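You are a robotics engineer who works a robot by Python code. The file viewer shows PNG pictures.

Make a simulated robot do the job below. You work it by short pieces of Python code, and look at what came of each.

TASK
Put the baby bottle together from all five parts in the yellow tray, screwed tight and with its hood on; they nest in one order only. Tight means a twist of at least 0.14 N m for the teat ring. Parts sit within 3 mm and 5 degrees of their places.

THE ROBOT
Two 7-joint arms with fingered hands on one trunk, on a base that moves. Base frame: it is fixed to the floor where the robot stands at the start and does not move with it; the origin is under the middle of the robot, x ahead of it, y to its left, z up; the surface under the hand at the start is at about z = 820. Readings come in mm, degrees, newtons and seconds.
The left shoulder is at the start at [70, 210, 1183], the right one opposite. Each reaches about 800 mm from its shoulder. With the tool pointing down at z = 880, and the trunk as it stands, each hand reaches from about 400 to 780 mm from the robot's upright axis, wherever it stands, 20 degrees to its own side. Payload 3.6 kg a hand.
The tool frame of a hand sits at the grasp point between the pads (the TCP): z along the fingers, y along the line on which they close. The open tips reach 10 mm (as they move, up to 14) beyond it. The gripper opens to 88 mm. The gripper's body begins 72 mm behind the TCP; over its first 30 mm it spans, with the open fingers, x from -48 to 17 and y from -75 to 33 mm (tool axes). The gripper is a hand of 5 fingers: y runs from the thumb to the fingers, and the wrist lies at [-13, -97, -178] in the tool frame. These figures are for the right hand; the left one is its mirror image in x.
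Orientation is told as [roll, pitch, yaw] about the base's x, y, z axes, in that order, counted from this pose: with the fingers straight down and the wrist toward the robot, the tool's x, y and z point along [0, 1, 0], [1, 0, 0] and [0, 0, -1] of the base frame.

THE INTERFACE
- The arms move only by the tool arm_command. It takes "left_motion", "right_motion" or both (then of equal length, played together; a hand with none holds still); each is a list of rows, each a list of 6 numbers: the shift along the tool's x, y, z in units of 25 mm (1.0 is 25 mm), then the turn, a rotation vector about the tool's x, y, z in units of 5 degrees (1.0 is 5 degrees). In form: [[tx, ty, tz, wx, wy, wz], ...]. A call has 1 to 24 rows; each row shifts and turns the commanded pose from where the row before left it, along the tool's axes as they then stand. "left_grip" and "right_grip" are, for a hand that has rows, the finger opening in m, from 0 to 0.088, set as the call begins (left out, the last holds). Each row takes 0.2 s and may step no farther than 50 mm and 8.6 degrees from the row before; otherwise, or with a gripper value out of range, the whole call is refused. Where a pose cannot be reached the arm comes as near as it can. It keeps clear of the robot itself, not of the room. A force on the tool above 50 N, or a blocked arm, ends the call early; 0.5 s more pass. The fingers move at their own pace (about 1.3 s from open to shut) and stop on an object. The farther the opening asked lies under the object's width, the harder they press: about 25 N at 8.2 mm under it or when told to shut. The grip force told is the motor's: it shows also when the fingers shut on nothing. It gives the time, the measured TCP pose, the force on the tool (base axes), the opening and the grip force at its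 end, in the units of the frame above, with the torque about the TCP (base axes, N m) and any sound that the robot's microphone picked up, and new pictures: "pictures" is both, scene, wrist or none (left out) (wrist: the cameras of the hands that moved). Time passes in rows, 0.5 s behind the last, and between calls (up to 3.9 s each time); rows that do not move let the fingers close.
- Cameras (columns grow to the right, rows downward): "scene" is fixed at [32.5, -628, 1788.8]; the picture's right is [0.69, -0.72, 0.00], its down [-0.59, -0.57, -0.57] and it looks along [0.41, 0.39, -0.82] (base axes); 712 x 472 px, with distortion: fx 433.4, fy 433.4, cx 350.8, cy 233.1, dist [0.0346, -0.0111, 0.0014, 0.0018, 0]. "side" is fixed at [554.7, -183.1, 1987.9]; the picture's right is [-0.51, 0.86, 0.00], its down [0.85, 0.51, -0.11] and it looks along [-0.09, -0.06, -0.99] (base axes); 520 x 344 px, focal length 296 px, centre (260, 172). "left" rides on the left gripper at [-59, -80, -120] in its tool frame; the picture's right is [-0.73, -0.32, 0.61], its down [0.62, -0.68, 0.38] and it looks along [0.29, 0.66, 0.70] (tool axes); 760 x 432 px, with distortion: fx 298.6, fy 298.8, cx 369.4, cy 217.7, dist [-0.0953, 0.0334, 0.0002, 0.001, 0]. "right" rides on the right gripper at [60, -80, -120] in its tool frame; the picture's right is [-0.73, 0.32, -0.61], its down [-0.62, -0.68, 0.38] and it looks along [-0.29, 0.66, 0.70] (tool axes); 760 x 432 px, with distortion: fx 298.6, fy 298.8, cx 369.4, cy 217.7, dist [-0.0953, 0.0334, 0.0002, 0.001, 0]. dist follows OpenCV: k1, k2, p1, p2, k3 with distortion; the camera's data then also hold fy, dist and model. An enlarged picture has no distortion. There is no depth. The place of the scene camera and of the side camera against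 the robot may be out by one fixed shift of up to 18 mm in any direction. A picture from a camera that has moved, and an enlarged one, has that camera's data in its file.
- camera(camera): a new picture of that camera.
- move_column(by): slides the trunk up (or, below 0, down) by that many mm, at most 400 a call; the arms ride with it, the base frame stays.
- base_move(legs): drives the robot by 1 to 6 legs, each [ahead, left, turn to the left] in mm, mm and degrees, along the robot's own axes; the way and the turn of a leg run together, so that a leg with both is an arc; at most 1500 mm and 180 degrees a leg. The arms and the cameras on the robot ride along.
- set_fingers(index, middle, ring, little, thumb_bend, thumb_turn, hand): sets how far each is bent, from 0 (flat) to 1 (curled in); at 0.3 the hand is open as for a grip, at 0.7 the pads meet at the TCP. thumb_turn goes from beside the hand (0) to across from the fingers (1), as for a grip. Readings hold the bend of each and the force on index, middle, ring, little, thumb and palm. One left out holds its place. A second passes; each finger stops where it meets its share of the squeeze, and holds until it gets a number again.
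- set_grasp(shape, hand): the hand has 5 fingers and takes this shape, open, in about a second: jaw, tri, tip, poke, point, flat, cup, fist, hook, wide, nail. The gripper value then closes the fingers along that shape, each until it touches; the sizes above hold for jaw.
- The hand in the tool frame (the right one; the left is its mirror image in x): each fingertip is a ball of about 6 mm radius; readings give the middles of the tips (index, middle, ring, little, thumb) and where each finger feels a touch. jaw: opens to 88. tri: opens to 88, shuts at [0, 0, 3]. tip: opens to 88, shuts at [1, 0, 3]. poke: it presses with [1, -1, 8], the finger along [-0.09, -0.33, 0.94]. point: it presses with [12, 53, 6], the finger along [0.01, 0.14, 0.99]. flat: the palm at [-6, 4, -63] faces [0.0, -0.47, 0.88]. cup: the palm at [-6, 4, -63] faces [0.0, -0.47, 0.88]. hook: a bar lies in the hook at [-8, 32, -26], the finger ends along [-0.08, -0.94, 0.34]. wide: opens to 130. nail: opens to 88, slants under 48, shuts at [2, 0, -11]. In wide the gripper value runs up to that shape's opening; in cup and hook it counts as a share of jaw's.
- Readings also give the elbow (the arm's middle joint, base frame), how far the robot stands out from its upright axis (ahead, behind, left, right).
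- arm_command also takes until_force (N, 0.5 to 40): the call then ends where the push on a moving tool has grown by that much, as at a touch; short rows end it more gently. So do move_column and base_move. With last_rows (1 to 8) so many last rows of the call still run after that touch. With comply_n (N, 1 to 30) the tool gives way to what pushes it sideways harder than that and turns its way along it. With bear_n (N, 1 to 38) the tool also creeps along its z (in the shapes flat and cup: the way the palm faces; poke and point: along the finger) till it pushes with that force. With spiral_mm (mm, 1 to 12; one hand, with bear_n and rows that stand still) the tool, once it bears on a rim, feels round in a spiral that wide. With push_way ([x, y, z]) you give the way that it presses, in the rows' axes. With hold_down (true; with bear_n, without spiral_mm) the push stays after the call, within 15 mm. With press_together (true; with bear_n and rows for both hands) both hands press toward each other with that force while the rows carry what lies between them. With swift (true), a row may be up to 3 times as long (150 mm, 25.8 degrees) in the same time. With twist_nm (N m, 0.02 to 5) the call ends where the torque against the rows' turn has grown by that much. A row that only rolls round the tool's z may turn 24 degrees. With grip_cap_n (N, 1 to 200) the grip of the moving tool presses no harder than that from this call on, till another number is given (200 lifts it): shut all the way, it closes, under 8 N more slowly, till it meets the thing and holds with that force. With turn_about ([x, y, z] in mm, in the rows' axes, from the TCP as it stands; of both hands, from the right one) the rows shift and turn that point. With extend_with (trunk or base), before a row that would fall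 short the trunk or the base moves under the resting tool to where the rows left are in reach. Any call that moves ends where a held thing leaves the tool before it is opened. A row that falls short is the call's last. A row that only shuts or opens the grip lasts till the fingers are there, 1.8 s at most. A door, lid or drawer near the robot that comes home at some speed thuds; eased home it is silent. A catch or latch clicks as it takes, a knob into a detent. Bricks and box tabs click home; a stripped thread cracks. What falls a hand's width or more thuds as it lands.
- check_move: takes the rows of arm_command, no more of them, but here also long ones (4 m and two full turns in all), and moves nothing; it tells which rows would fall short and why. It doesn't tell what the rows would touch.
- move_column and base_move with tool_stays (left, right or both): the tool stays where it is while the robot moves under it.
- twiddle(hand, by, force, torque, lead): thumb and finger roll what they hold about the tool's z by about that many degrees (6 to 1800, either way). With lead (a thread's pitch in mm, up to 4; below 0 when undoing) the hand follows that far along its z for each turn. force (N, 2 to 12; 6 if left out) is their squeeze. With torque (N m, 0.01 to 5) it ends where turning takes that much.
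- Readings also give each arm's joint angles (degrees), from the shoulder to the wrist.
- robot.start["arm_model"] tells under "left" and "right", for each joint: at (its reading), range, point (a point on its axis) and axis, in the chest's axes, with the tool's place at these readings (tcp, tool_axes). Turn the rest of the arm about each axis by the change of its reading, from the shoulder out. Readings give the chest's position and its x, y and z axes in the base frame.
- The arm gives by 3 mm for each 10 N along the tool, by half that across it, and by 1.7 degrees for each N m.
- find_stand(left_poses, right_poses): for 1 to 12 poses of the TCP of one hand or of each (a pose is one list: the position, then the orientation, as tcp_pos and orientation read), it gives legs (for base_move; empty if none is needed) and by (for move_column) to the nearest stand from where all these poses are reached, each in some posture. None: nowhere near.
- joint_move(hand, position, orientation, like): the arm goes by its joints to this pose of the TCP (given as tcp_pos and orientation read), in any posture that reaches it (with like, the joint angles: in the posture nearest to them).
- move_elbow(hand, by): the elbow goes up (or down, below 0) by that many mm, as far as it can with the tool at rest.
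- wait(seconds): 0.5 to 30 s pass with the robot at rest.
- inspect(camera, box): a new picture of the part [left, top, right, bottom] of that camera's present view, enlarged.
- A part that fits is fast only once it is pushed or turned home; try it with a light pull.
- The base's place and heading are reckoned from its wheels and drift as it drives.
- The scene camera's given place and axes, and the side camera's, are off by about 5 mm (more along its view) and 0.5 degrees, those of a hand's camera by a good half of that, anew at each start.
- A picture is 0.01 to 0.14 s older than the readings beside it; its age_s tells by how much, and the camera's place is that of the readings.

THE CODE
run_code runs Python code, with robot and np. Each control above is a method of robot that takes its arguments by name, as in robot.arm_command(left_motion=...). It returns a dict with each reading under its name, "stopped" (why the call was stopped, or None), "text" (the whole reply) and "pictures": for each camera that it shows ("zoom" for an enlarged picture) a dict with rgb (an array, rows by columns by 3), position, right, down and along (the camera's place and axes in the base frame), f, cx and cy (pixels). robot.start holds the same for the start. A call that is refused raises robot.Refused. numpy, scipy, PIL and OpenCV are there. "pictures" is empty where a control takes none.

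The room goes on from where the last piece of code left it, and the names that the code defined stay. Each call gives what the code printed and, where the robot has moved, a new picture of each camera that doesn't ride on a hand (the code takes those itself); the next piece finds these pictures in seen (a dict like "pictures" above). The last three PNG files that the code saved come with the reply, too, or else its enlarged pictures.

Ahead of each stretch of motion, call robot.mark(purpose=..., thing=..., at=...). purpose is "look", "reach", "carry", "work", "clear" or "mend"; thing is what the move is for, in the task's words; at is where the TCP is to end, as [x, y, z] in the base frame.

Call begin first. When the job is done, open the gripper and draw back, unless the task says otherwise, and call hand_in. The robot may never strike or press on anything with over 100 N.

Request:
begin()

```text
The code runs in /workdir/runs/start0.
time_s: 0.0
left_tcp_pos: [470.5, -74.9, 1197.0]
left_orientation: [0.1, 0.1, 0.0]
left_force: [0.3, 0.2, -0.1]
left_wrist_torque: [0.03, 0.03, 0.02]
left_finger_gap: 87.6
left_gripper_force: 0.1
left_shape: jaw
left_bend: [0.3, 0.3, 0.3, 0.3, 0.3, 0.97]
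left_finger forces: [0.1, 0.0, 0.0, 0.1, 0.0, 0.0]
left_fingertips: [[-4.7, 49.5, 2.1], [9.2, 50.2, 2.4], [22.9, 50.0, 0.5], [36.1, 48.1, -15.3], [0.3, -48.8, 0.9]]
left_joint angles: [131.1, 8.3, -99.5, 94.7, 93.4, -80.8, 85.8]
left_elbow: [303.2, 223.9, 1381.3]
right_tcp_pos: [333.5, -460.5, 1102.5]
right_orientation: [0.0, 0.0, 0.0]
right_force: [-0.5, -0.7, 0.5]
right_wrist_torque: [0.03, 0.02, 0.01]
right_finger_gap: 87.6
right_gripper_force: 0.1
right_shape: jaw
right_bend: [0.3, 0.3, 0.3, 0.3, 0.3, 0.97]
right_finger forces: [0.0, 0.0, 0.1, 0.0, 0.1, 0.0]
right_fingertips: [[4.9, 48.9, 2.1], [-9.4, 50.2, 1.8], [-23.2, 49.8, -0.3], [-36.0, 48.1, -16.0], [0.5, -49.9, 1.1]]
right_joint angles: [-66.4, 65.7, 95.1, 125.9, 90.2, -80.9, 11.8]
right_elbow: [-21.8, -502.7, 1143.8]
trunk travel left (down, up): [-719.0, 221.0]
robot x, y, heading: [-1.2, 2.0, -0.1]
stands out: [535.0, 267.0, 279.0, 560.0]
chest position: [1.6, -2.5, 1183.5]
chest axes: [[1.0, 0.0, -0.0017], [0.0, 1.0, 0.0018], [0.0017, -0.0018, 1.0]]
at 0 s; pictures: scene, side
```

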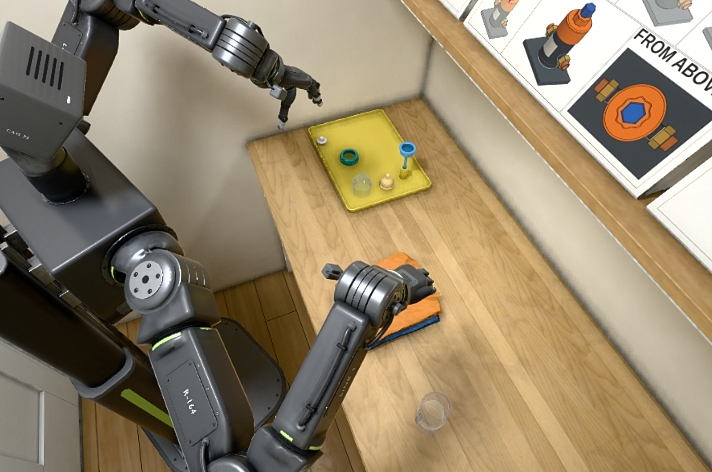

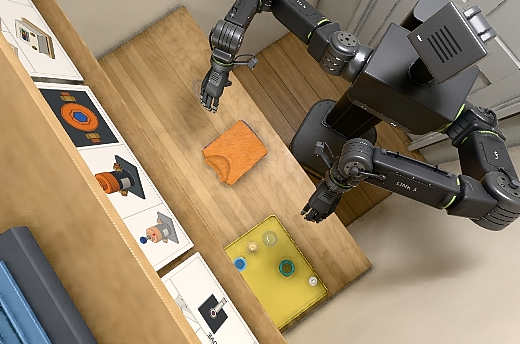

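```python
from PIL import Image
import cv2
print(robot.start.keys())
print(robot.start['arm_model'])
def sv(p,name):
    Image.fromarray(p['rgb']).save(name)
r=robot.inspect(camera='scene',box=[300,100,440,220]); z1=r['pictures']['zoom']; sv(z1,'a.png'); print({k:v for k,v in z1.items() if k!='rgb'}, z1['rgb'].shape)
r=robot.inspect(camera='side',box=[215,205,340,335]); z2=r['pictures']['zoom']; sv(z2,'b.png'); print({k:v for k,v in z2.items() if k!='rgb'}, z2['rgb'].shape)
r=robot.inspect(camera='scene',box=[390,375,480,445]); z3=r['pictures']['zoom']; sv(z3,'c.png')
```

```text
dict_keys(['stopped', 'text', 'time_s', 'left_tcp_pos', 'left_orientation', 'left_force', 'left_wrist_torque', 'left_finger_gap', 'left_gripper_force', 'left_shape', 'left_bend', 'left_finger forces', 'left_fingertips', 'left_joint angles', 'left_elbow', 'right_tcp_pos', 'right_orientation', 'right_force', 'right_wrist_torque', 'right_finger_gap', 'right_gripper_force', 'right_shape', 'right_bend', 'right_finger forces', 'right_fingertips', 'right_joint angles', 'right_elbow', 'trunk travel left (down, up)', 'robot x, y, heading', 'stands out', 'chest position', 'chest axes', 'pictures', 'arm_model'])
{'left': {'at': [131.15, 8.25, -99.5, 94.68, 93.38, -80.8, 85.84], 'range': [[-66.0, 170.0], [-23.0, 147.0], [-147.0, 147.0], [2.0, 144.0], [-164.0, 164.0], [-81.0, 81.0], [-172.0, 172.0]], 'point': [[68.0, 144.5, 0.0], [68.0, 212.4, -0.1], [136.5, 225.7, 59.9], [302.6, 228.4, 199.1], [339.0, 138.5, 210.3], [369.5, -56.5, 194.0], [402.7, -56.6, 150.2]], 'axis': [[0.0, -1.0, 0.0018], [-0.6592, 0.0014, 0.752], [-0.7442, -0.1447, -0.6521], [0.6324, 0.1619, -0.7576], [-0.1538, 0.9847, 0.082], [-0.7952, -0.0741, -0.6018], [-0.6035, 0.0017, 0.7974]], 'slides': [False, False, False, False, False, False,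 False], 'tcp': [466.8, -69.5, 16.5], 'tool_axes': [[-0.0003, 1.0, -0.0024], [1.0, 0.0003, 0.0021], [0.0021, -0.0024, -1.0]]}, 'right': {'at': [-66.41, 65.71, 95.1, 125.9, 90.2, -80.92, 11.8], 'range': [[-66.0, 170.0], [-23.0, 147.0], [-147.0, 147.0], [2.0, 144.0], [-164.0, 164.0], [-81.0, 81.0], [-172.0, 172.0]], 'point': [[68.0, -140.2, 0.5], [68.0, -208.2, 0.6], [33.4, -292.1, -14.4], [-24.4, -499.8, -36.5], [61.0, -509.3, 9.9], [232.4, -469.0, 100.6], [265.6, -469.1, 56.8]], 'axis': [[0.0, -1.0, 0.0018], [-0.4016, 0.0017, 0.9158], [-0.3767, -0.9118, -0.1636], [-0.4743, 0.0382, 0.8795], [0.8654, 0.2035, 0.4579], [0.1631, -0.9785, 0.1266], [0.6044, -0.0023, -0.7966]], 'slides': [False, False, False, False, False, False, False], 'tcp': [329.8, -456.9, -77.0], 'tool_axes': [[-0.0001, 1.0, -0.003], [1.0, 0.0001, 0.0033], [0.0033, -0.003, -1.0]]}}
{'position': array([  32.5, -628. , 1788.8]), 'right': array([ 0.6903, -0.7236,  0.    ]), 'down': array([-0.5941, -0.5667, -0.5708]), 'along': array([ 0.413 ,  0.394 , -0.8211]), 'f': 1718.3, 'cx': 280.3, 'cy': 526.4, 'age_s': 0.035} (475, 712, 3)
{'position': array([ 554.7, -183.1, 1987.9]), 'right': array([-0.5119,  0.8591,  0.    ]), 'down': array([ 0.8538,  0.5087, -0.1104]), 'along': array([-0.0948, -0.0565, -0.9939]), 'f': 782.0, 'cx': 213.7, 'cy': -87.3, 'age_s': 0.028} (344, 520, 3)
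at 0 s; pictures: a.png, b.png, c.png
```

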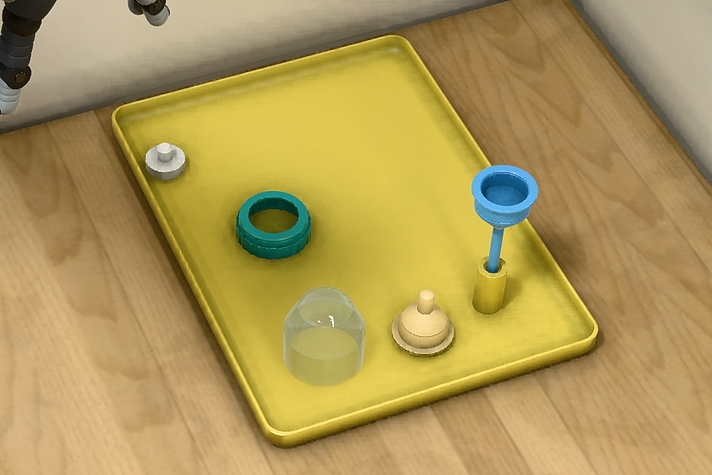

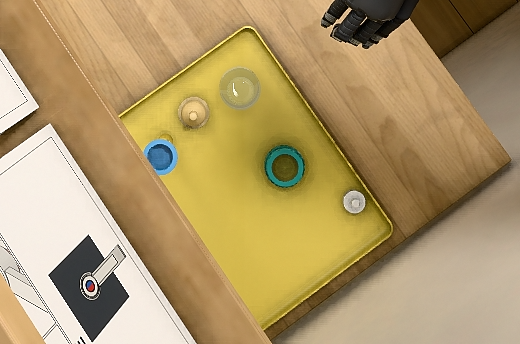

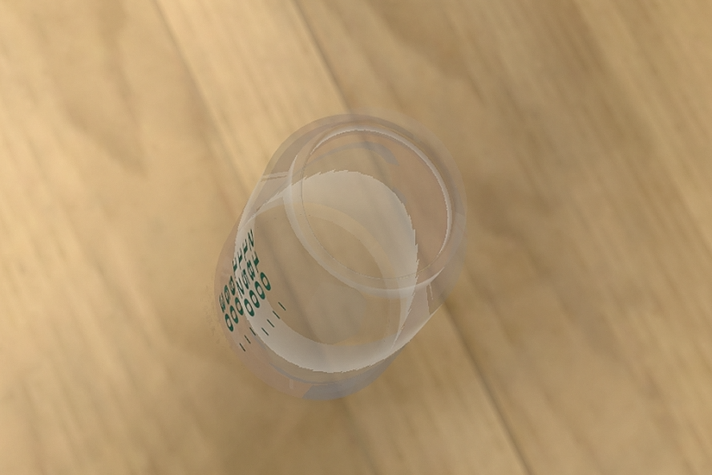

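```python
r=robot.camera(camera='left'); L0=r['pictures']['left']; sv(L0,'a.png'); print({k:v for k,v in L0.items() if k!='rgb'})
r=robot.camera(camera='right'); R0=r['pictures']['right']; sv(R0,'b.png'); print({k:v for k,v in R0.items() if k!='rgb'})
r=robot.inspect(camera='scene',box=[340,130,430,200]); z4=r['pictures']['zoom']; sv(z4,'c.png'); print({k:v for k,v in z4.items() if k!='rgb'})
```

```text
{'position': array([ 391.1, -134.7, 1317.2]), 'right': array([-0.3249, -0.7257, -0.6064]), 'down': array([-0.6817,  0.6242, -0.3818]), 'along': array([ 0.6556,  0.2894, -0.6974]), 'f': 298.6, 'cx': 369.4, 'cy': 217.7, 'fy': 298.8, 'dist': array([-0.0953,  0.0334,  0.0002,  0.001 ,  0.    ]), 'model': 'radial', 'age_s': 0.018}
{'position': array([ 253.3, -400.7, 1223.1]), 'right': array([ 0.3229, -0.7267,  0.6064]), 'down': array([-0.6814, -0.6232, -0.384 ]), 'along': array([ 0.6569, -0.2892, -0.6963]), 'f': 298.6, 'cx': 369.4, 'cy': 217.7, 'fy': 298.8, 'dist': array([-0.0953,  0.0334,  0.0002,  0.001 ,  0.    ]), 'model': 'radial', 'age_s': 0.029}
{'position': array([  32.5, -628. , 1788.8]), 'right': array([ 0.6903, -0.7236,  0.    ]), 'down': array([-0.5941, -0.5667, -0.5708]), 'along': array([ 0.413 ,  0.394 , -0.8211]), 'f': 2941.4, 'cx': 124.6, 'cy': 699.1, 'age_s': 0.035}
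at 0 s; pictures: a.png, b.png, c.png
```

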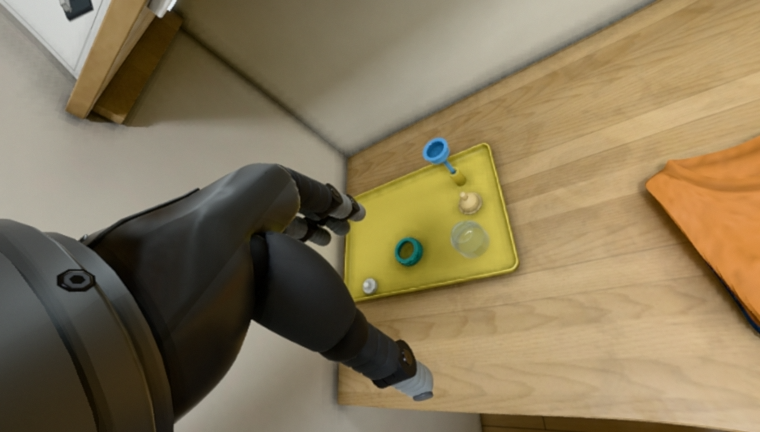

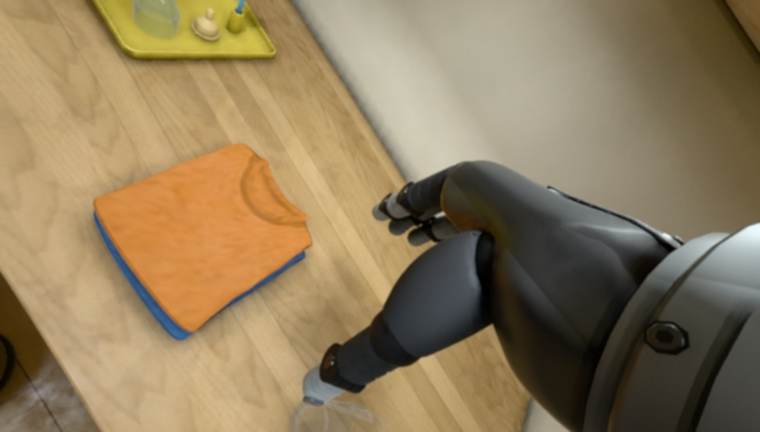

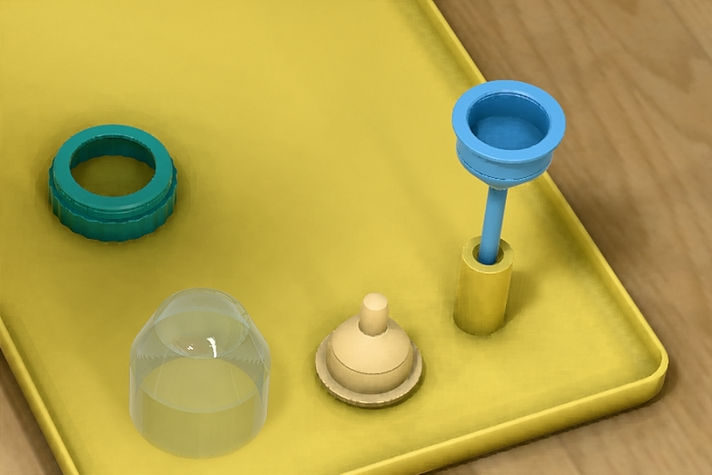

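```python
def ray(p,u,v):
    x=(u-p['cx'])/p['f']; y=(v-p['cy'])/p.get('fy',p['f'])
    if 'dist' in p and p['dist'] is not None:
        K=np.array([[p['f'],0,p['cx']],[0,p.get('fy',p['f']),p['cy']],[0,0,1]])
        x,y=cv2.undistortPoints(np.array([[[u,v]]],float),K,np.array(p['dist'],float))[0,0]
    d=x*np.array(p['right'])+y*np.array(p['down'])+np.array(p['along'])
    return np.array(p['position'],float), d/np.linalg.norm(d)
def proj(p,P):
    P=np.atleast_2d(np.array(P,float))-np.array(p['position'])
    c=np.stack([P@p['right'],P@p['down'],P@p['along']],1)
    if 'dist' in p and p['dist'] is not None:
        K=np.array([[p['f'],0,p['cx']],[0,p.get('fy',p['f']),p['cy']],[0,0,1]])
        return cv2.projectPoints(c,np.zeros(3),np.zeros(3),K,np.array(p['dist'],float))[0][:,0,:]
    return np.stack([p['cx']+p['f']*c[:,0]/c[:,2],p['cy']+p['f']*c[:,1]/c[:,2]],1)
def onz(p,u,v,z):
    o,d=ray(p,u,v); return o+d*(z-o[2])/d[2]
def tri(*obs):
    A=np.zeros((3,3));b=np.zeros(3);rs=[]
    for p,u,v in obs:
        o,d=ray(p,u,v);M=np.eye(3)-np.outer(d,d);A+=M;b+=M@o;rs.append((o,M))
    X=np.linalg.solve(A,b)
    return X.round(1),[round(float(np.linalg.norm(M@(X-o))),1) for o,M in rs]
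def zoom(cam,box,name=None):
    p=robot.inspect(camera=cam,box=[int(b) for b in box])['pictures']['zoom']
    if name: sv(p,name)
    return p
zl=zoom('left',[340,125,520,305],'a.png')
zl2=zoom('left',[410,130,500,220],'b.png')
zr=zoom('right',[120,0,290,70],'c.png')
```

```text
at 0 s; pictures: a.png, b.png, c.png
```

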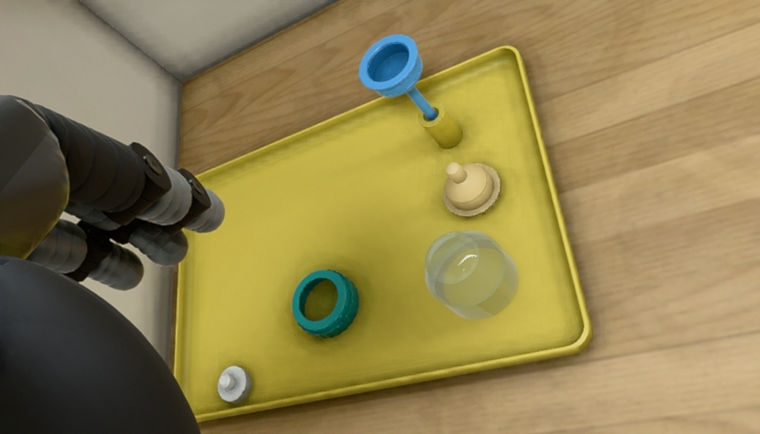

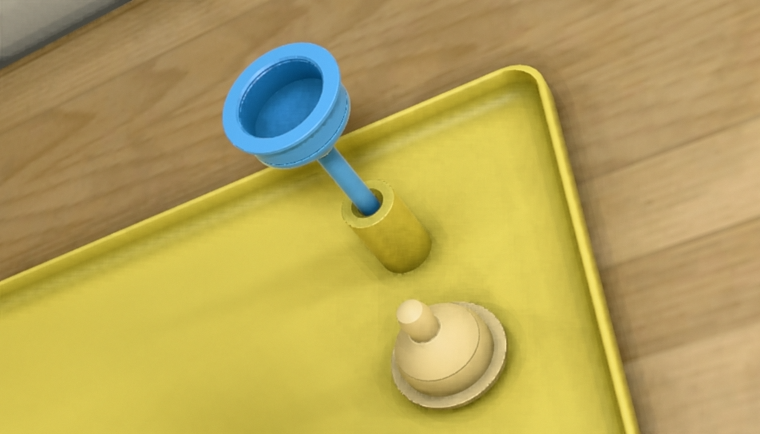

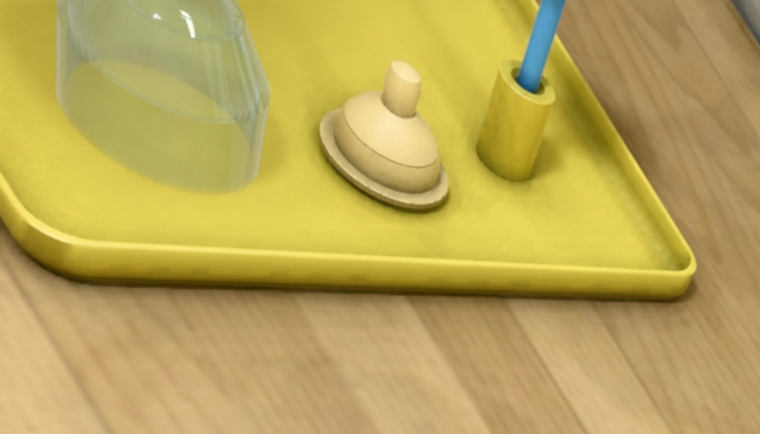

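```python
print('teat tip', tri((zl2,411,311),(zr,404,70)), tri((z4,375,300),(zl2,411,311)), tri((z4,375,300),(z2,193,116)), tri((z4,375,300),(z2,193,116),(zl2,411,311),(zr,404,70)))
print('holder top', tri((zl2,368,203),(zr,527,82)), tri((z4,487,255),(zl2,368,203)))
print('vent top', tri((z4,509,120),(zl2,281,97)), tri((z4,509,120),(z2,160,157)), tri((z2,160,157),(zl2,281,97)))
print('ring top', tri((z4,112,163),(zl,319,302)), tri((z4,112,163),(z2,285,167)), tri((z2,285,167),(zl,319,302)))
print('insert top', tri((z1,164,147),(zl,226,380)), tri((z1,164,147),(z2,355,203)), tri((z2,355,203),(zl,226,380)))
for k in ['scene','side']: print({a:b for a,b in robot.start['pictures'][k].items() if a!='rgb'})
S0=robot.start['pictures']['scene']; D0=robot.start['pictures']['side']
for pt in [(246,143),(422,97),(362,437)]: print(onz(S0,*pt,820))
for pt in [(371,266),(184,6)]: print(onz(D0,*pt,820))
zb_side=zoom('side',[175,65,235,115],'a.png')
zb_r=zoom('right',[270,370,400,432],'b.png')
zi=zoom('scene',[305,125,365,170],'c.png')
```

```text
teat tip (array([ 708.1, -128.8,  870.6]), [0.4, 0.4]) (array([ 703.8, -128.9,  880.7]), [2.6, 2.6]) (array([ 708. , -126.3,  878.6]), [1.0, 1.0]) (array([ 708.9, -126.9,  872.2]), [4.1, 1.8, 2.5, 2.5])
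holder top (array([ 765.7, -142.9,  865.4]), [0.7, 0.7]) (array([ 761.9, -142.4,  872.9]), [2.4, 2.4])
vent top (array([ 763.7, -142.3,  948.2]), [3.3, 3.3]) (array([ 764.7, -140.7,  950.7]), [1.8, 1.8]) (array([ 765. , -140.9,  942.6]), [2.0, 2.0])
ring top (array([694.3,  14.8, 866.4]), [4.0, 4.0]) (array([704.5,  21.7, 858.5]), [0.7, 0.7]) (array([706.8,  24.5, 840.1]), [1.1, 1.1])
insert top (array([669.8, 102.8, 894.2]), [2.5, 2.5]) (array([695.9, 129.7, 861.8]), [0.1, 0.1]) (array([698.9, 132.8, 844.1]), [2.1, 2.1])
{'position': array([  32.5, -628. , 1788.8]), 'right': array([ 0.6903, -0.7236,  0.    ]), 'down': array([-0.5941, -0.5667, -0.5708]), 'along': array([ 0.413 ,  0.394 , -0.8211]), 'f': 433.4, 'cx': 350.8, 'cy': 233.1, 'fy': 433.4, 'dist': array([ 0.0346, -0.0111,  0.0014,  0.0018,  0.    ]), 'model': 'radial', 'age_s': 0.035}
{'position': array([ 554.7, -183.1, 1987.9]), 'right': array([-0.5119,  0.8591,  0.    ]), 'down': array([ 0.8538,  0.5087, -0.1104]), 'along': array([-0.0948, -0.0565, -0.9939]), 'f': 295.5, 'cx': 260.0, 'cy': 172.0, 'age_s': 0.028}
[542.18565864 318.52171877 820.        ]
[1105.84177242   55.30210849  820.        ]
[ 169.21630024 -528.62702376  820.        ]
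[537.12014565 302.6961973  820.        ]
[-2.16003044e-01 -8.88967255e+02  8.20000000e+02]
at 0 s; pictures: a.png, b.png, c.png
```

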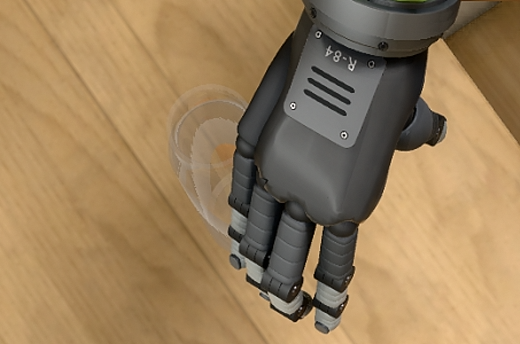

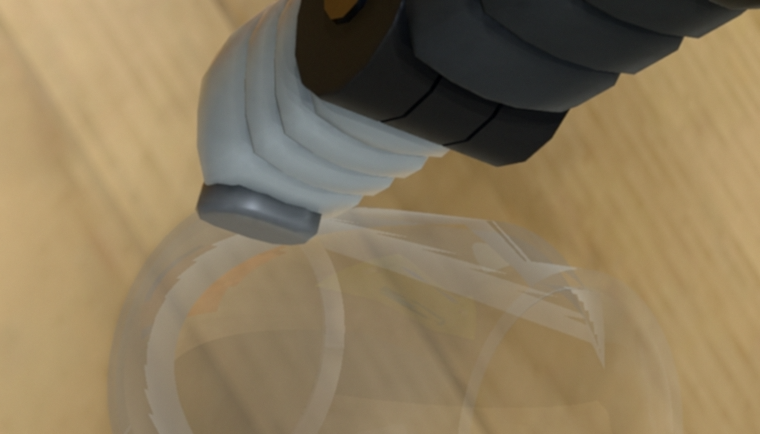

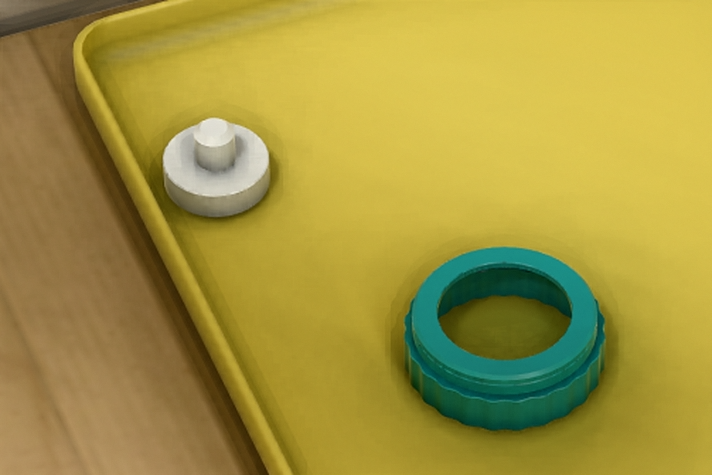

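```python
from scipy.spatial.transform import Rotation as Rot
from scipy.optimize import least_squares
R0m=np.array([[0,1,0],[1,0,0],[0,0,-1]],float).T
def o2R(o): return Rot.from_euler('xyz',o,degrees=True).as_matrix()@R0m
def R2o(R): return Rot.from_matrix(R@R0m.T).as_euler('xyz',degrees=True)
AM=robot.start['arm_model']
def fk(hand,q):
    m=AM[hand]; R=np.eye(3); t=np.zeros(3); pts=[]
    for i in range(7):
        a=np.array(m['axis'][i]);a=a/np.linalg.norm(a);p=np.array(m['point'][i])
        pts.append(R@p+t)
        Ri=Rot.from_rotvec(a*np.radians(q[i]-m['at'][i])).as_matrix()
        t=t+R@(p-Ri@p); R=R@Ri
    return R@np.array(m['tcp'])+t, R@np.array(m['tool_axes']).T, np.array(pts)
def circ(c,r,n=60):
    t=np.linspace(0,2*np.pi,n,endpoint=False); return np.array(c,float)+r*np.stack([np.cos(t),np.sin(t),0*t],1)
def draw(p,circs,name,scale=1,extra=None):
    im=np.ascontiguousarray(p['rgb']).copy()
    if scale!=1: im=cv2.resize(im,None,fx=scale,fy=scale,interpolation=cv2.INTER_CUBIC)
    for c in circs:
        uv=(proj(p,circ(c[0],c[1]))+0.5)*scale-0.5
        for u,v in uv: cv2.circle(im,(int(round(u)),int(round(v))),0,(255,0,0),-1)
    Image.fromarray(im).save(name)
print('bottle base',onz(z3,300,310,822))
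for z in [920,940,960,980]: print(z,onz(z3,375,205,z))
print('shirt',[onz(D0,*p,845).round() for p in [(241,120),(268,153),(229,185),(203,152)]])
print('tray',[onz(z2,*p,835).round() for p in [(247,26),(395,232)]],[onz(z1,*p,835).round() for p in [(110,108),(402,33),(603,335),(278,440)]])
# shelf front edge as the meeting of two planes
def plane(p,a,b):
    o,d1=ray(p,*a);o,d2=ray(p,*b);n=np.cross(d1,d2);n/=np.linalg.norm(n);return n,n@o
zoom('scene',[380,0,712,340],'a.png'); zoom('side',[0,0,300,344],'b.png'); zoom('left',[0,0,300,170],'c.png')
```

```text
bottle base [ 284.76520646 -604.77944219  822.        ]
920 [ 295.43690918 -605.26985177  920.        ]
940 [ 289.38403374 -605.79310564  940.        ]
960 [ 283.3311583  -606.31635951  960.        ]
980 [ 277.27828286 -606.83961338  980.        ]
shirt [array([ 306., -419.,  845.]), array([ 365., -259.,  845.]), array([ 551., -325.,  845.]), array([ 492., -480.,  845.])]
tray [array([ 563., -122.,  835.]), array([705., 206., 835.])] [array([717., 216., 835.]), array([950., 106., 835.]), array([ 799., -224.,  835.]), array([ 564., -118.,  835.])]
at 0 s; pictures: a.png, b.png, c.png
```

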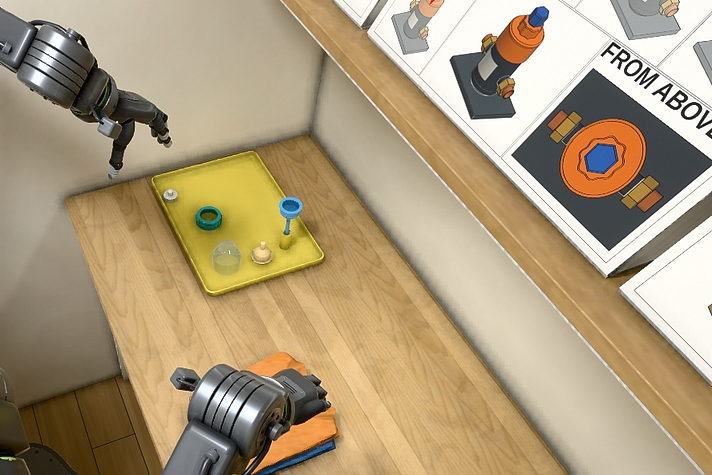

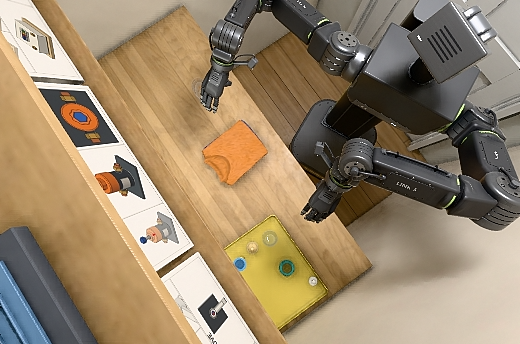

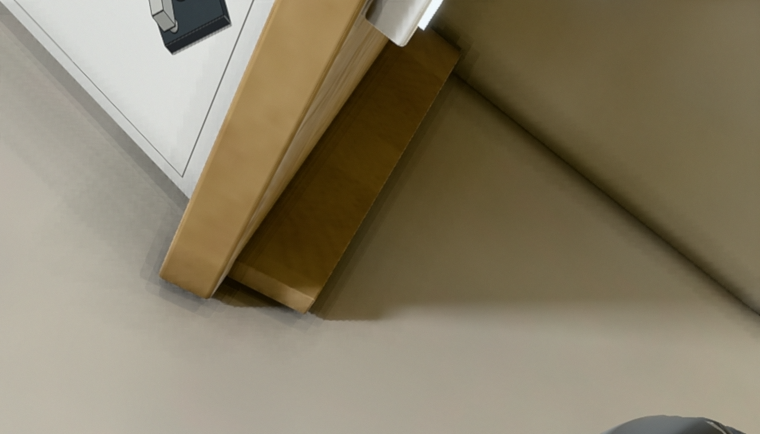

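```python
n1,d1=plane(D0,(45,0),(283,334)); n2,d2=plane(S0,(403,0),(712,345))
ang=np.radians(-24.2); ea=np.array([np.cos(ang),np.sin(ang),0]); eb=np.array([-np.sin(ang),np.cos(ang),0])
for b in [-300,0,200,400]:
    X=np.linalg.solve(np.array([n1,n2,eb]),[d1,d2,b]); print(b,X.round(),X@ea)
for pt in [(67,110),(84,119),(124,123)]:
    o,d=ray(L0,*pt); t=(525-o@eb)/(d@eb); X=o+t*d; print('shelf corner if b=525',X.round(),X@ea)
def fs(l=None,r=None):
    kw={}
    if l: kw['left_poses']=l
    if r: kw['right_poses']=r
    print(robot.find_stand(**kw)['text'][:300])
fs([[765,-142,945,0,0,-24]])
fs([[765,-142,1010,0,0,-24]])
fs([[698,132,842,0,0,-10]])
fs([[765,-142,945,0,0,-24],[765,-142,1010,0,0,-24],[698,132,842,0,0,-10],[708,-129,850,0,0,-24],[705,22,836,0,0,-10],[480,-160,1090,0,0,-40],[480,-160,950,0,0,-40]])
```

```text
-300 [ 528. -566. 1331.] 713.5377758210343
0 [ 640. -288. 1349.] 701.888182808475
200 [ 715. -102. 1361.] 694.121787466769
400 [ 790.   83. 1373.] 686.3553921250628
shelf corner if b=525 [ 874.  183. 1360.] 721.957732809961
shelf corner if b=525 [ 873.  183. 1341.] 720.7723256213309
shelf corner if b=525 [ 896.  173. 1301.] 745.848373940095
legs: [[225.0, -75.0, 0.0]]
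by: 0.0
legs: [[225.0, -75.0, 0.0]]
by: 0.0
legs: [[75.0, 0.0, 0.0]]
by: -100.0
legs: [[225.0, -75.0, 0.0]]
by: 0.0
at 0 s; pictures: scene, side
```

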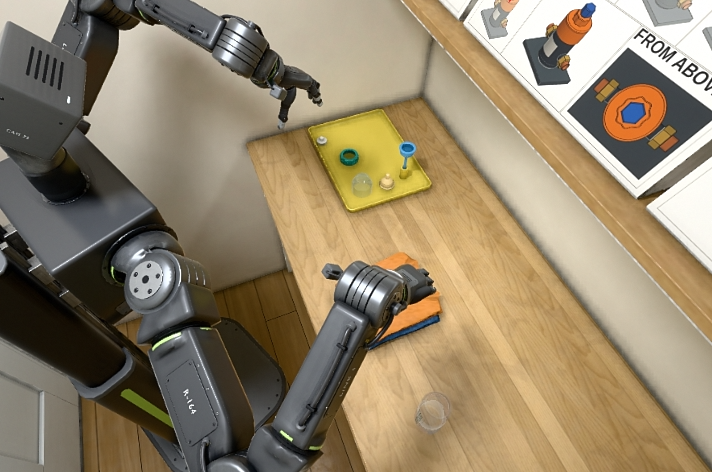

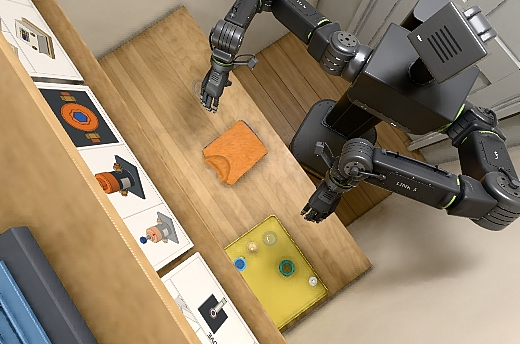

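```python
zs=zoom('side',[270,60,420,200],'a.png')
zs2=zoom('scene',[150,260,380,472],'b.png')
def ik(hand,P,R,q0,base=(0,0,0),cz=1183.5,w=0.02):
    Rb=Rot.from_euler('z',base[2],degrees=True).as_matrix()
    Pl=Rb.T@(np.array(P,float)-np.array([base[0]+3,base[1]-4,cz-3])); Rl=Rb.T@R
    rg=np.array(AM[hand]['range']); mid=rg.mean(1); half=(rg[:,1]-rg[:,0])/2
    def f(q):
        p,Rr,_=fk(hand,q)
        return np.r_[p-Pl,200*Rot.from_matrix(Rr@Rl.T).as_rotvec(),w*50*((q-mid)/half)**3]
    s=least_squares(f,np.clip(q0,rg[:,0]+.1,rg[:,1]-.1),bounds=(rg[:,0],rg[:,1]))
    r=f(s.x); pts=fk(hand,s.x)[2]
    el=Rb@pts[3]+np.array([base[0],base[1],cz])
    return s.x,np.linalg.norm(r[:6]),np.min(np.minimum(s.x-rg[:,0],rg[:,1]-s.x)),el
qL=np.array(robot.start['left_joint angles']); qR=np.array(robot.start['right_joint angles'])
def ab(a,b,z=0): return a*ea+b*eb+np.array([0,0,z])
for (A,B,H) in [(60,0,-24.2),(60,60,-24.2),(60,0,-10),(80,0,-24.2)]:
  bb=ab(A,B); base=(bb[0],bb[1],H)
  for cz in [1183,1280]:
    print('stand',A,B,H,cz)
    for nm,P in [('vent',[765,-142,945]),('ventup',[765,-142,1010]),('ins',[698,132,842]),('teat',[708,-129,850]),('asm',ab(520,40,960)),('asmup',ab(520,40,1100))]:
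        out=[]
        for yaw in [20,0,-24,-45,-70,-100,-130]:
            q,e,mg,el=ik('left',P,o2R([0,0,yaw]),np.array([90,20,-80,80,90,-50,60.]),base,cz)
            out.append(f'{yaw}:{e:.0f}/{mg:.0f}')
        print('  ',nm,out)
```

```text
stand 60 0 -24.2 1183
   vent ['20:0/11', '0:0/18', '-24:0/26', '-45:0/30', '-70:0/25', '-100:13/4', '-130:47/0']
   ventup ['20:0/10', '0:0/16', '-24:0/23', '-45:0/27', '-70:0/21', '-100:11/0', '-130:48/0']
   ins ['20:0/14', '0:0/26', '-24:0/40', '-45:0/42', '-70:0/30', '-100:0/12', '-130:4/0']
   teat ['20:0/12', '0:0/17', '-24:0/27', '-45:0/34', '-70:0/34', '-100:0/18', '-130:18/0']
   asm ['20:0/12', '0:0/14', '-24:0/16', '-45:0/19', '-70:0/23', '-100:0/30', '-130:0/21']
   asmup ['20:0/9', '0:0/13', '-24:0/16', '-45:0/20', '-70:0/25', '-100:0/24', '-130:0/13']
stand 60 0 -24.2 1280
   vent ['20:0/14', '0:0/22', '-24:0/31', '-45:0/36', '-70:0/29', '-100:24/9', '-130:58/2']
   ventup ['20:0/12', '0:0/19', '-24:0/28', '-45:0/32', '-70:0/26', '-100:15/6', '-130:49/0']
   ins ['20:0/21', '0:0/34', '-24:0/48', '-45:0/46', '-70:0/31', '-100:0/11', '-130:16/0']
   teat ['20:0/14', '0:0/21', '-24:0/33', '-45:0/41', '-70:0/37', '-100:7/9', '-130:39/6']
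   asm ['20:0/9', '0:0/10', '-24:0/11', '-45:0/18', '-70:0/29', '-100:0/33', '-130:0/25']
   asmup ['20:0/12', '0:0/15', '-24:0/17', '-45:0/19', '-70:0/22', '-100:0/29', '-130:0/19']
stand 60 60 -24.2 1183
   vent ['20:0/9', '0:0/17', '-24:0/25', '-45:0/30', '-70:0/27', '-100:10/6', '-130:45/0']
   ventup ['20:0/8', '0:0/15', '-24:0/22', '-45:0/27', '-70:0/23', '-100:8/2', '-130:45/0']
   ins ['20:0/9', '0:0/20', '-24:0/34', '-45:0/41', '-70:0/34', '-100:0/18', '-130:0/1']
   teat ['20:0/11', '0:0/16', '-24:0/25', '-45:0/33', '-70:0/35', '-100:0/21', '-130:16/0']
   asm ['20:0/10', '0:0/13', '-24:0/16', '-45:0/20', '-70:0/27', '-100:0/31', '-130:0/23']
   asmup ['20:0/6', '0:0/12', '-24:0/17', '-45:0/21', '-70:0/26', '-100:0/25', '-130:0/15']
stand 60 60 -24.2 1280
   vent ['20:0/12', '0:0/20', '-24:0/29', '-45:0/35', '-70:0/31', '-100:22/9', '-130:56/4']
   ventup ['20:0/10', '0:0/17', '-24:0/26', '-45:0/31', '-70:0/28', '-100:13/9', '-130:47/0']
   ins ['20:0/14', '0:0/26', '-24:0/42', '-45:0/48', '-70:0/37', '-100:0/19', '-130:0/0']
   teat ['20:0/12', '0:0/19', '-24:0/30', '-45:0/39', '-70:0/39', '-100:5/9', '-130:38/9']
   asm ['20:0/7', '0:0/9', '-24:0/12', '-45:0/17', '-70:0/27', '-100:0/34', '-130:0/26']
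   asmup ['20:0/10', '0:0/14', '-24:0/18', '-45:0/21', '-70:0/27', '-100:0/30', '-130:0/21']
stand 60 0 -10 1183
   vent ['20:6/5', '0:0/18', '-24:0/25', '-45:0/23', '-70:16/9', '-100:50/9', '-130:84/2']
   ventup ['20:4/5', '0:0/17', '-24:0/24', '-45:0/25', '-70:14/9', '-100:48/6', '-130:83/0']
   ins ['20:0/17', '0:0/26', '-24:0/36', '-45:0/37', '-70:0/26', '-100:0/4', '-130:26/0']
   teat ['20:0/12', '0:0/20', '-24:0/29', '-45:0/35', '-70:0/30', '-100:21/9', '-130:54/2']
   asm ['20:0/10', '0:0/14', '-24:0/19', '-45:0/24', '-70:0/31', '-100:0/30', '-130:0/17']
   asmup ['20:0/8', '0:0/14', '-24:0/20', '-45:0/24', '-70:0/28', '-100:0/23', '-130:0/9']
stand 60 0 -10 1280
   vent ['20:19/6', '0:5/9', '-24:0/11', '-45:8/9', '-70:29/9', '-100:62/9', '-130:95/9']
   ventup ['20:9/6', '0:0/16', '-24:0/23', '-45:0/20', '-70:19/9', '-100:53/9', '-130:87/4']
   ins ['20:0/22', '0:0/32', '-24:0/43', '-45:0/41', '-70:0/26', '-100:16/6', '-130:42/0']
   teat ['20:4/6', '0:0/20', '-24:0/26', '-45:0/26', '-70:11/9', '-100:43/9', '-130:75/9']
   asm ['20:0/7', '0:0/10', '-24:0/15', '-45:0/22', '-70:0/31', '-100:0/32', '-130:0/20']
   asmup ['20:0/10', '0:0/15', '-24:0/20', '-45:0/25', '-70:0/30', '-100:0/28', '-130:0/15']
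stand 80 0 -24.2 1183
   vent ['20:0/11', '0:0/17', '-24:0/25', '-45:0/30', '-70:0/27', '-100:0/5', '-130:35/0']
   ventup ['20:0/10', '0:0/16', '-24:0/23', '-45:0/27', '-70:0/23', '-100:0/2', '-130:37/0']
   ins ['20:0/13', '0:0/26', '-24:0/41', '-45:0/44', '-70:0/31', '-100:0/14', '-130:0/0']
   teat ['20:0/11', '0:0/16', '-24:0/26', '-45:0/34', '-70:0/35', '-100:0/21', '-130:5/0']
   asm ['20:0/12', '0:0/14', '-24:0/15', '-45:0/15', '-70:0/18', '-100:0/28', '-130:0/23']
   asmup ['20:0/9', '0:0/13', '-24:0/16', '-45:0/18', '-70:0/21', '-100:0/24', '-130:0/14']
stand 80 0 -24.2 1280
   vent ['20:0/13', '0:0/20', '-24:0/30', '-45:0/36', '-70:0/31', '-100:11/9', '-130:44/0']
   ventup ['20:0/12', '0:0/18', '-24:0/27', '-45:0/32', '-70:0/28', '-100:1/4', '-130:36/0']
   ins ['20:0/20', '0:0/33', '-24:0/49', '-45:0/48', '-70:0/33', '-100:0/14', '-130:6/0']
   teat ['20:0/13', '0:0/19', '-24:0/31', '-45:0/40', '-70:0/39', '-100:0/20', '-130:26/4']
   asm ['20:0/9', '0:0/9', '-24:0/10', '-45:0/16', '-70:0/24', '-100:0/34', '-130:0/26']
   asmup ['20:0/13', '0:0/15', '-24:0/16', '-45:0/14', '-70:0/18', '-100:0/27', '-130:0/21']
at 0 s; pictures: a.png, b.png
```

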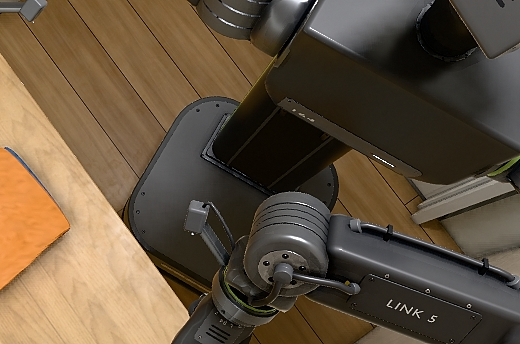

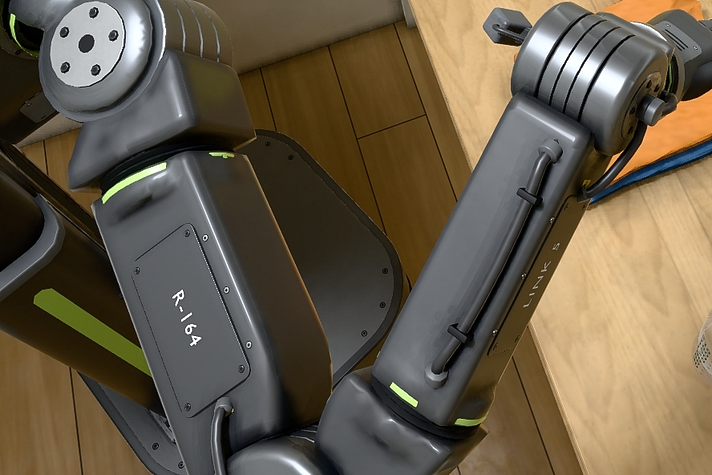

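```python
for z in [150,250,350]:
    print(z,[onz(zs,*p,z).round()[:2] for p in [(128,212),(135,240),(185,105),(215,97),(175,272),(338,185)]])
def Rside(az):  # right hand, tool z horizontal toward azimuth az, x up
    z=np.array([np.cos(np.radians(az)),np.sin(np.radians(az)),0]); x=np.array([0,0,1.]); return np.stack([x,np.cross(z,x),z],1)
bb=ab(60,0); base=(bb[0],bb[1],-24.2)
for cz in [1120,1183,1250]:
  for nm,P in [('pick',[285,-605,902]),('asm',ab(520,40,902)),('asm2',ab(500,0,902))]:
    out=[]
    for az in [-50,-30,-10,10,30,50,70]:
        q,e,mg,el=ik('right',P,Rside(az),np.array([0,20,20,90,0,0,0.]),base,cz)
        out.append(f'{az}:{e:.0f}/{mg:.0f}/{el[2]:.0f}')
    print(cz,nm,out)
zb=zoom('scene',[403,387,463,437],'a.png')
print({k:v for k,v in zb.items() if k!='rgb'})
im=zb['rgb'].astype(float); g=im[...,2]-0.55*im[...,0]; g=(g-np.percentile(g,1))/(np.percentile(g,99)-np.percentile(g,1)); Image.fromarray((np.clip(g,0,1)*255).astype(np.uint8)).save('b.png')
```

```text
150 [array([ 138., -201.]), array([ 192., -149.]), array([-184., -216.]), array([-243., -159.]), array([211., -21.]), array([-201.,  229.])]
250 [array([ 160., -200.]), array([ 211., -151.]), array([-144., -214.]), array([-200., -161.]), array([229., -29.]), array([-160.,  206.])]
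350 [array([ 183., -199.]), array([ 231., -153.]), array([-104., -212.]), array([-157., -162.]), array([248., -38.]), array([-119.,  184.])]
1120 pick ['-50:0/24/813', '-30:0/19/817', '-10:0/21/828', '10:0/31/838', '30:0/31/855', '50:0/16/902', '70:0/0/989']
1120 asm ['-50:80/0/845', '-30:19/0/845', '-10:0/8/830', '10:0/23/813', '30:0/23/814', '50:0/25/819', '70:0/33/887']
1120 asm2 ['-50:62/0/846', '-30:0/0/846', '-10:0/13/825', '10:0/22/815', '30:0/17/820', '50:0/19/827', '70:0/28/856']
1183 pick ['-50:0/25/877', '-30:0/30/899', '-10:0/29/891', '10:0/32/984', '30:0/28/908', '50:0/13/956', '70:12/0/1030']
1183 asm ['-50:80/0/907', '-30:18/0/908', '-10:0/9/890', '10:0/25/876', '30:0/14/889', '50:0/35/881', '70:0/41/891']
1183 asm2 ['-50:62/0/908', '-30:0/0/908', '-10:0/14/887', '10:0/30/879', '30:0/20/891', '50:0/30/891', '70:0/38/891']
1250 pick ['-50:0/25/944', '-30:0/37/962', '-10:0/41/975', '10:0/39/1092', '30:0/24/970', '50:0/7/1017', '70:27/0/1092']
1250 asm ['-50:83/0/974', '-30:22/0/974', '-10:0/9/958', '10:0/24/943', '30:0/38/949', '50:0/45/962', '70:0/33/948']
1250 asm2 ['-50:65/0/974', '-30:4/0/974', '-10:0/14/953', '10:0/30/945', '30:0/42/956', '50:0/44/974', '70:0/36/949']
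{'position': array([  32.5, -628. , 1788.8]), 'right': array([ 0.6903, -0.7236,  0.    ]), 'down': array([-0.5941, -0.5667, -0.5708]), 'along': array([ 0.413 ,  0.394 , -0.8211]), 'f': 4172.6, 'cx': -427.2, 'cy': -1468.9, 'age_s': 0.035}
at 0 s; pictures: a.png, b.png
```

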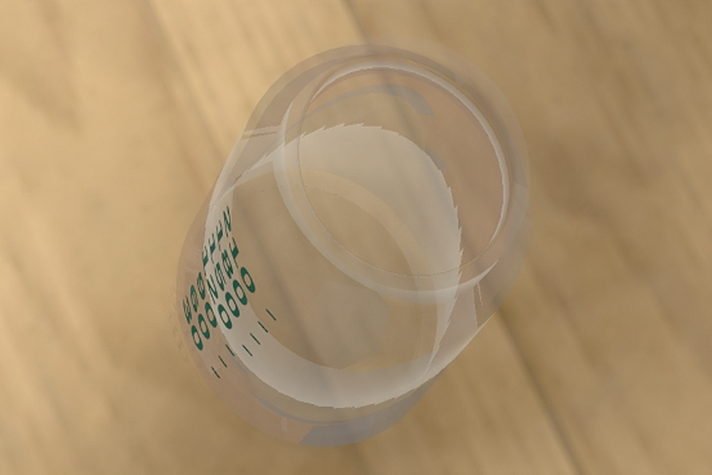

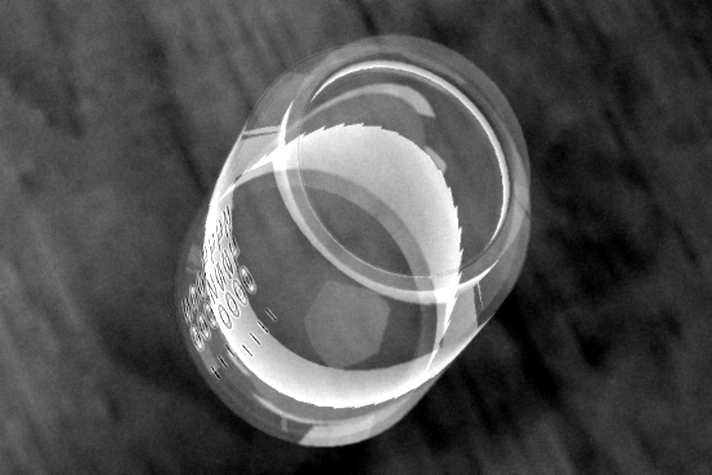

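```python
def cfit(p,pts,z):
    X=np.array([onz(p,u,v,z)[:2] for u,v in pts])
    s=least_squares(lambda c:np.linalg.norm(X-c[:2],axis=1)-c[2],np.r_[X.mean(0),20])
    return s.x.round(1),round(float(np.std(s.fun)),2)
print('base',cfit(zb,[(175,290),(183,340),(205,380),(240,415),(285,439),(330,446),(375,436),(405,412)],822))
for z in [920,935,950]:
    print(z,'outer',cfit(zb,[(320,58),(385,35),(440,48),(490,85),(520,135),(530,190),(522,245),(500,275),(440,303),(380,290),(310,235),(278,165),(288,105)],z),'inner',cfit(zb,[(298,160),(315,100),(385,66),(450,95),(497,165),(500,215),(470,262),(420,276),(350,250),(310,205)],z))
zb2=zoom('side',[180,70,220,105]); 
im=zb2['rgb'].astype(float); g=im[...,2]-0.55*im[...,0]; g=(g-np.percentile(g,1))/(np.percentile(g,70)+25-np.percentile(g,1)); Image.fromarray((np.clip(g,0,1)*255).astype(np.uint8)).resize((1040,688)).save('a.png')
draw(zb_r,[([285,-605,820],29),([285,-605,940],26)],'b.png')
draw(zb2,[([285,-605,820],29),([285,-605,940],26)],'c.png',2)
```

```text
base (array([ 290.1, -604.4,   29.4]), 0.2)
920 outer (array([ 296.8, -605.2,   25.1]), 0.65) inner (array([ 295.4, -604.9,   19.9]), 0.7)
935 outer (array([ 292.2, -605.6,   24.7]), 0.64) inner (array([ 290.9, -605.3,   19.6]), 0.69)
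950 outer (array([ 287.7, -606. ,   24.3]), 0.63) inner (array([ 286.3, -605.7,   19.2]), 0.68)
at 0 s; pictures: a.png, b.png, c.png
```

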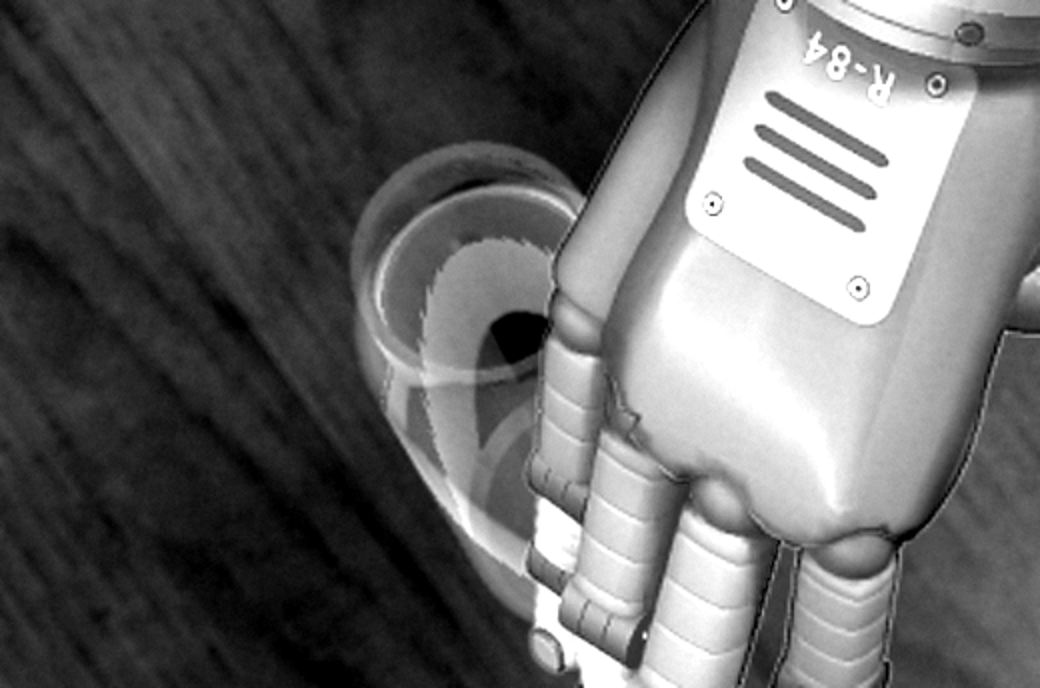

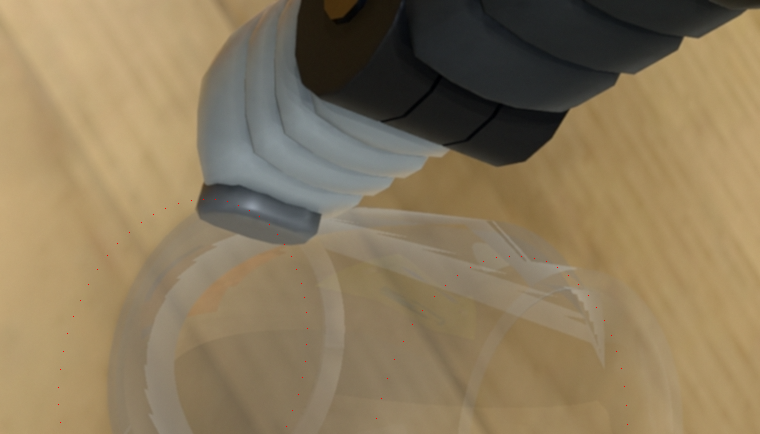

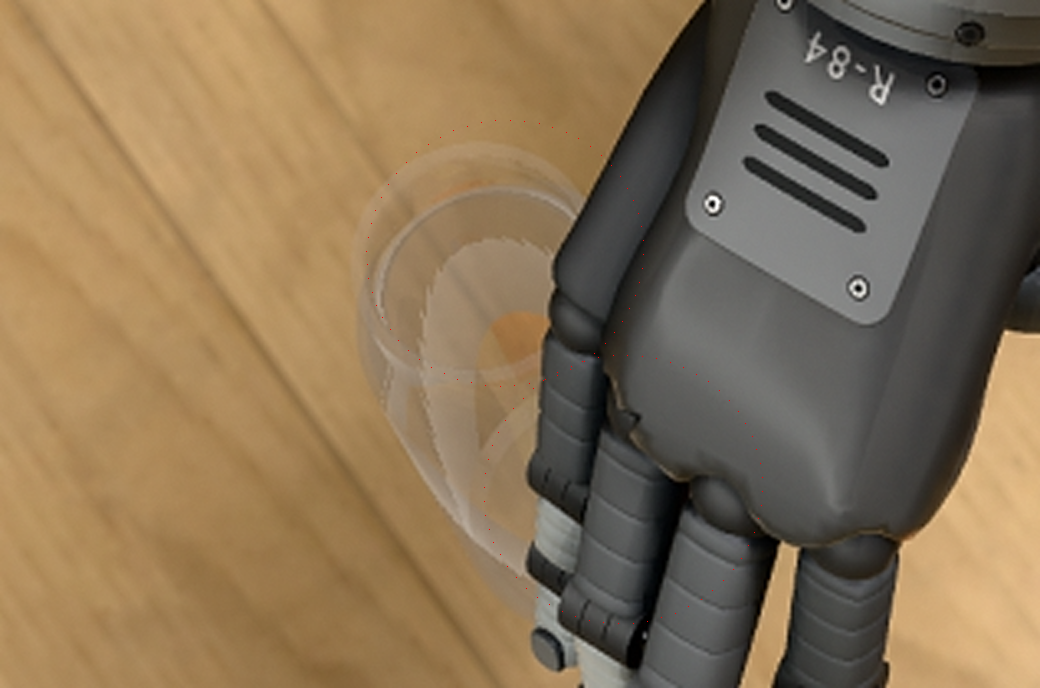

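```python
from scipy.spatial.transform import Slerp
ST={}
def upd(r):
    for k,v in r.items():
        if k not in('pictures',): ST[k]=v
    return r
upd(robot.start)
def pose(h): return np.array(ST[h+'_tcp_pos'],float), o2R(ST[h+'_orientation'])
def show(hs=('left','right')):
    print('t',ST['time_s'],'stopped',ST['stopped'])
    for h in hs:
        print(h,ST[h+'_tcp_pos'],ST[h+'_orientation'],'F',ST[h+'_force'],'T',ST[h+'_wrist_torque'],'gap',ST[h+'_finger_gap'],'gf',ST[h+'_gripper_force'],ST[h+'_finger forces'])
        print('   q',ST[h+'_joint angles'],'elbow',ST[h+'_elbow'])
robot.mark(purpose='reach',thing='baby bottle',at=[289,-607,893])
r=upd(robot.base_move(legs=[[60,0,-24.2]])); print(r['text'])
```

```text
time_s: 2.1
left_tcp_pos: [456.8, -273.0, 1197.3]
left_orientation: [0.3, 0.3, -24.2]
left_force: [0.7, -0.4, 0.2]
left_wrist_torque: [0.02, -0.02, 0.01]
left_finger_gap: 87.6
left_gripper_force: 0.1
left_shape: jaw
left_bend: [0.3, 0.3, 0.3, 0.3, 0.3, 0.97]
left_finger forces: [0.1, 0.1, 0.1, 0.1, 0.0, 0.1]
left_fingertips: [[-4.7, 49.5, 2.1], [9.2, 50.2, 2.4], [22.9, 50.0, 0.5], [36.1, 48.1, -15.3], [0.3, -48.8, 0.9]]
left_joint angles: [131.1, 8.2, -99.5, 94.6, 93.5, -80.9, 85.7]
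left_elbow: [426.4, 68.0, 1382.6]
right_tcp_pos: [172.4, -569.8, 1103.6]
right_orientation: [0.2, 0.0, -24.2]
right_force: [0.2, -0.1, -0.7]
right_wrist_torque: [-0.02, 0.02, 0.01]
right_finger_gap: 87.6
right_gripper_force: 0.1
right_shape: jaw
right_bend: [0.3, 0.3, 0.3, 0.3, 0.3, 0.97]
right_finger forces: [0.0, 0.1, 0.0, 0.1, 0.0, 0.1]
right_fingertips: [[4.9, 48.9, 2.1], [-9.4, 50.2, 1.8], [-23.2, 49.8, -0.3], [-36.0, 48.1, -16.0], [0.5, -49.9, 1.1]]
right_joint angles: [-66.4, 65.7, 95.1, 125.9, 90.3, -81.0, 11.8]
right_elbow: [-169.0, -461.6, 1145.4]
trunk travel left (down, up): [-719.0, 221.0]
robot x, y, heading: [58.4, -14.6, -24.2]
stands out: [535.0, 267.0, 279.0, 561.0]
chest position: [57.8, -15.9, 1182.5]
chest axes: [[0.912, -0.4101, -0.0021], [0.4101, 0.912, 0.0022], [0.001, -0.0028, 1.0]]
at 2 s; pictures: scene, side
```

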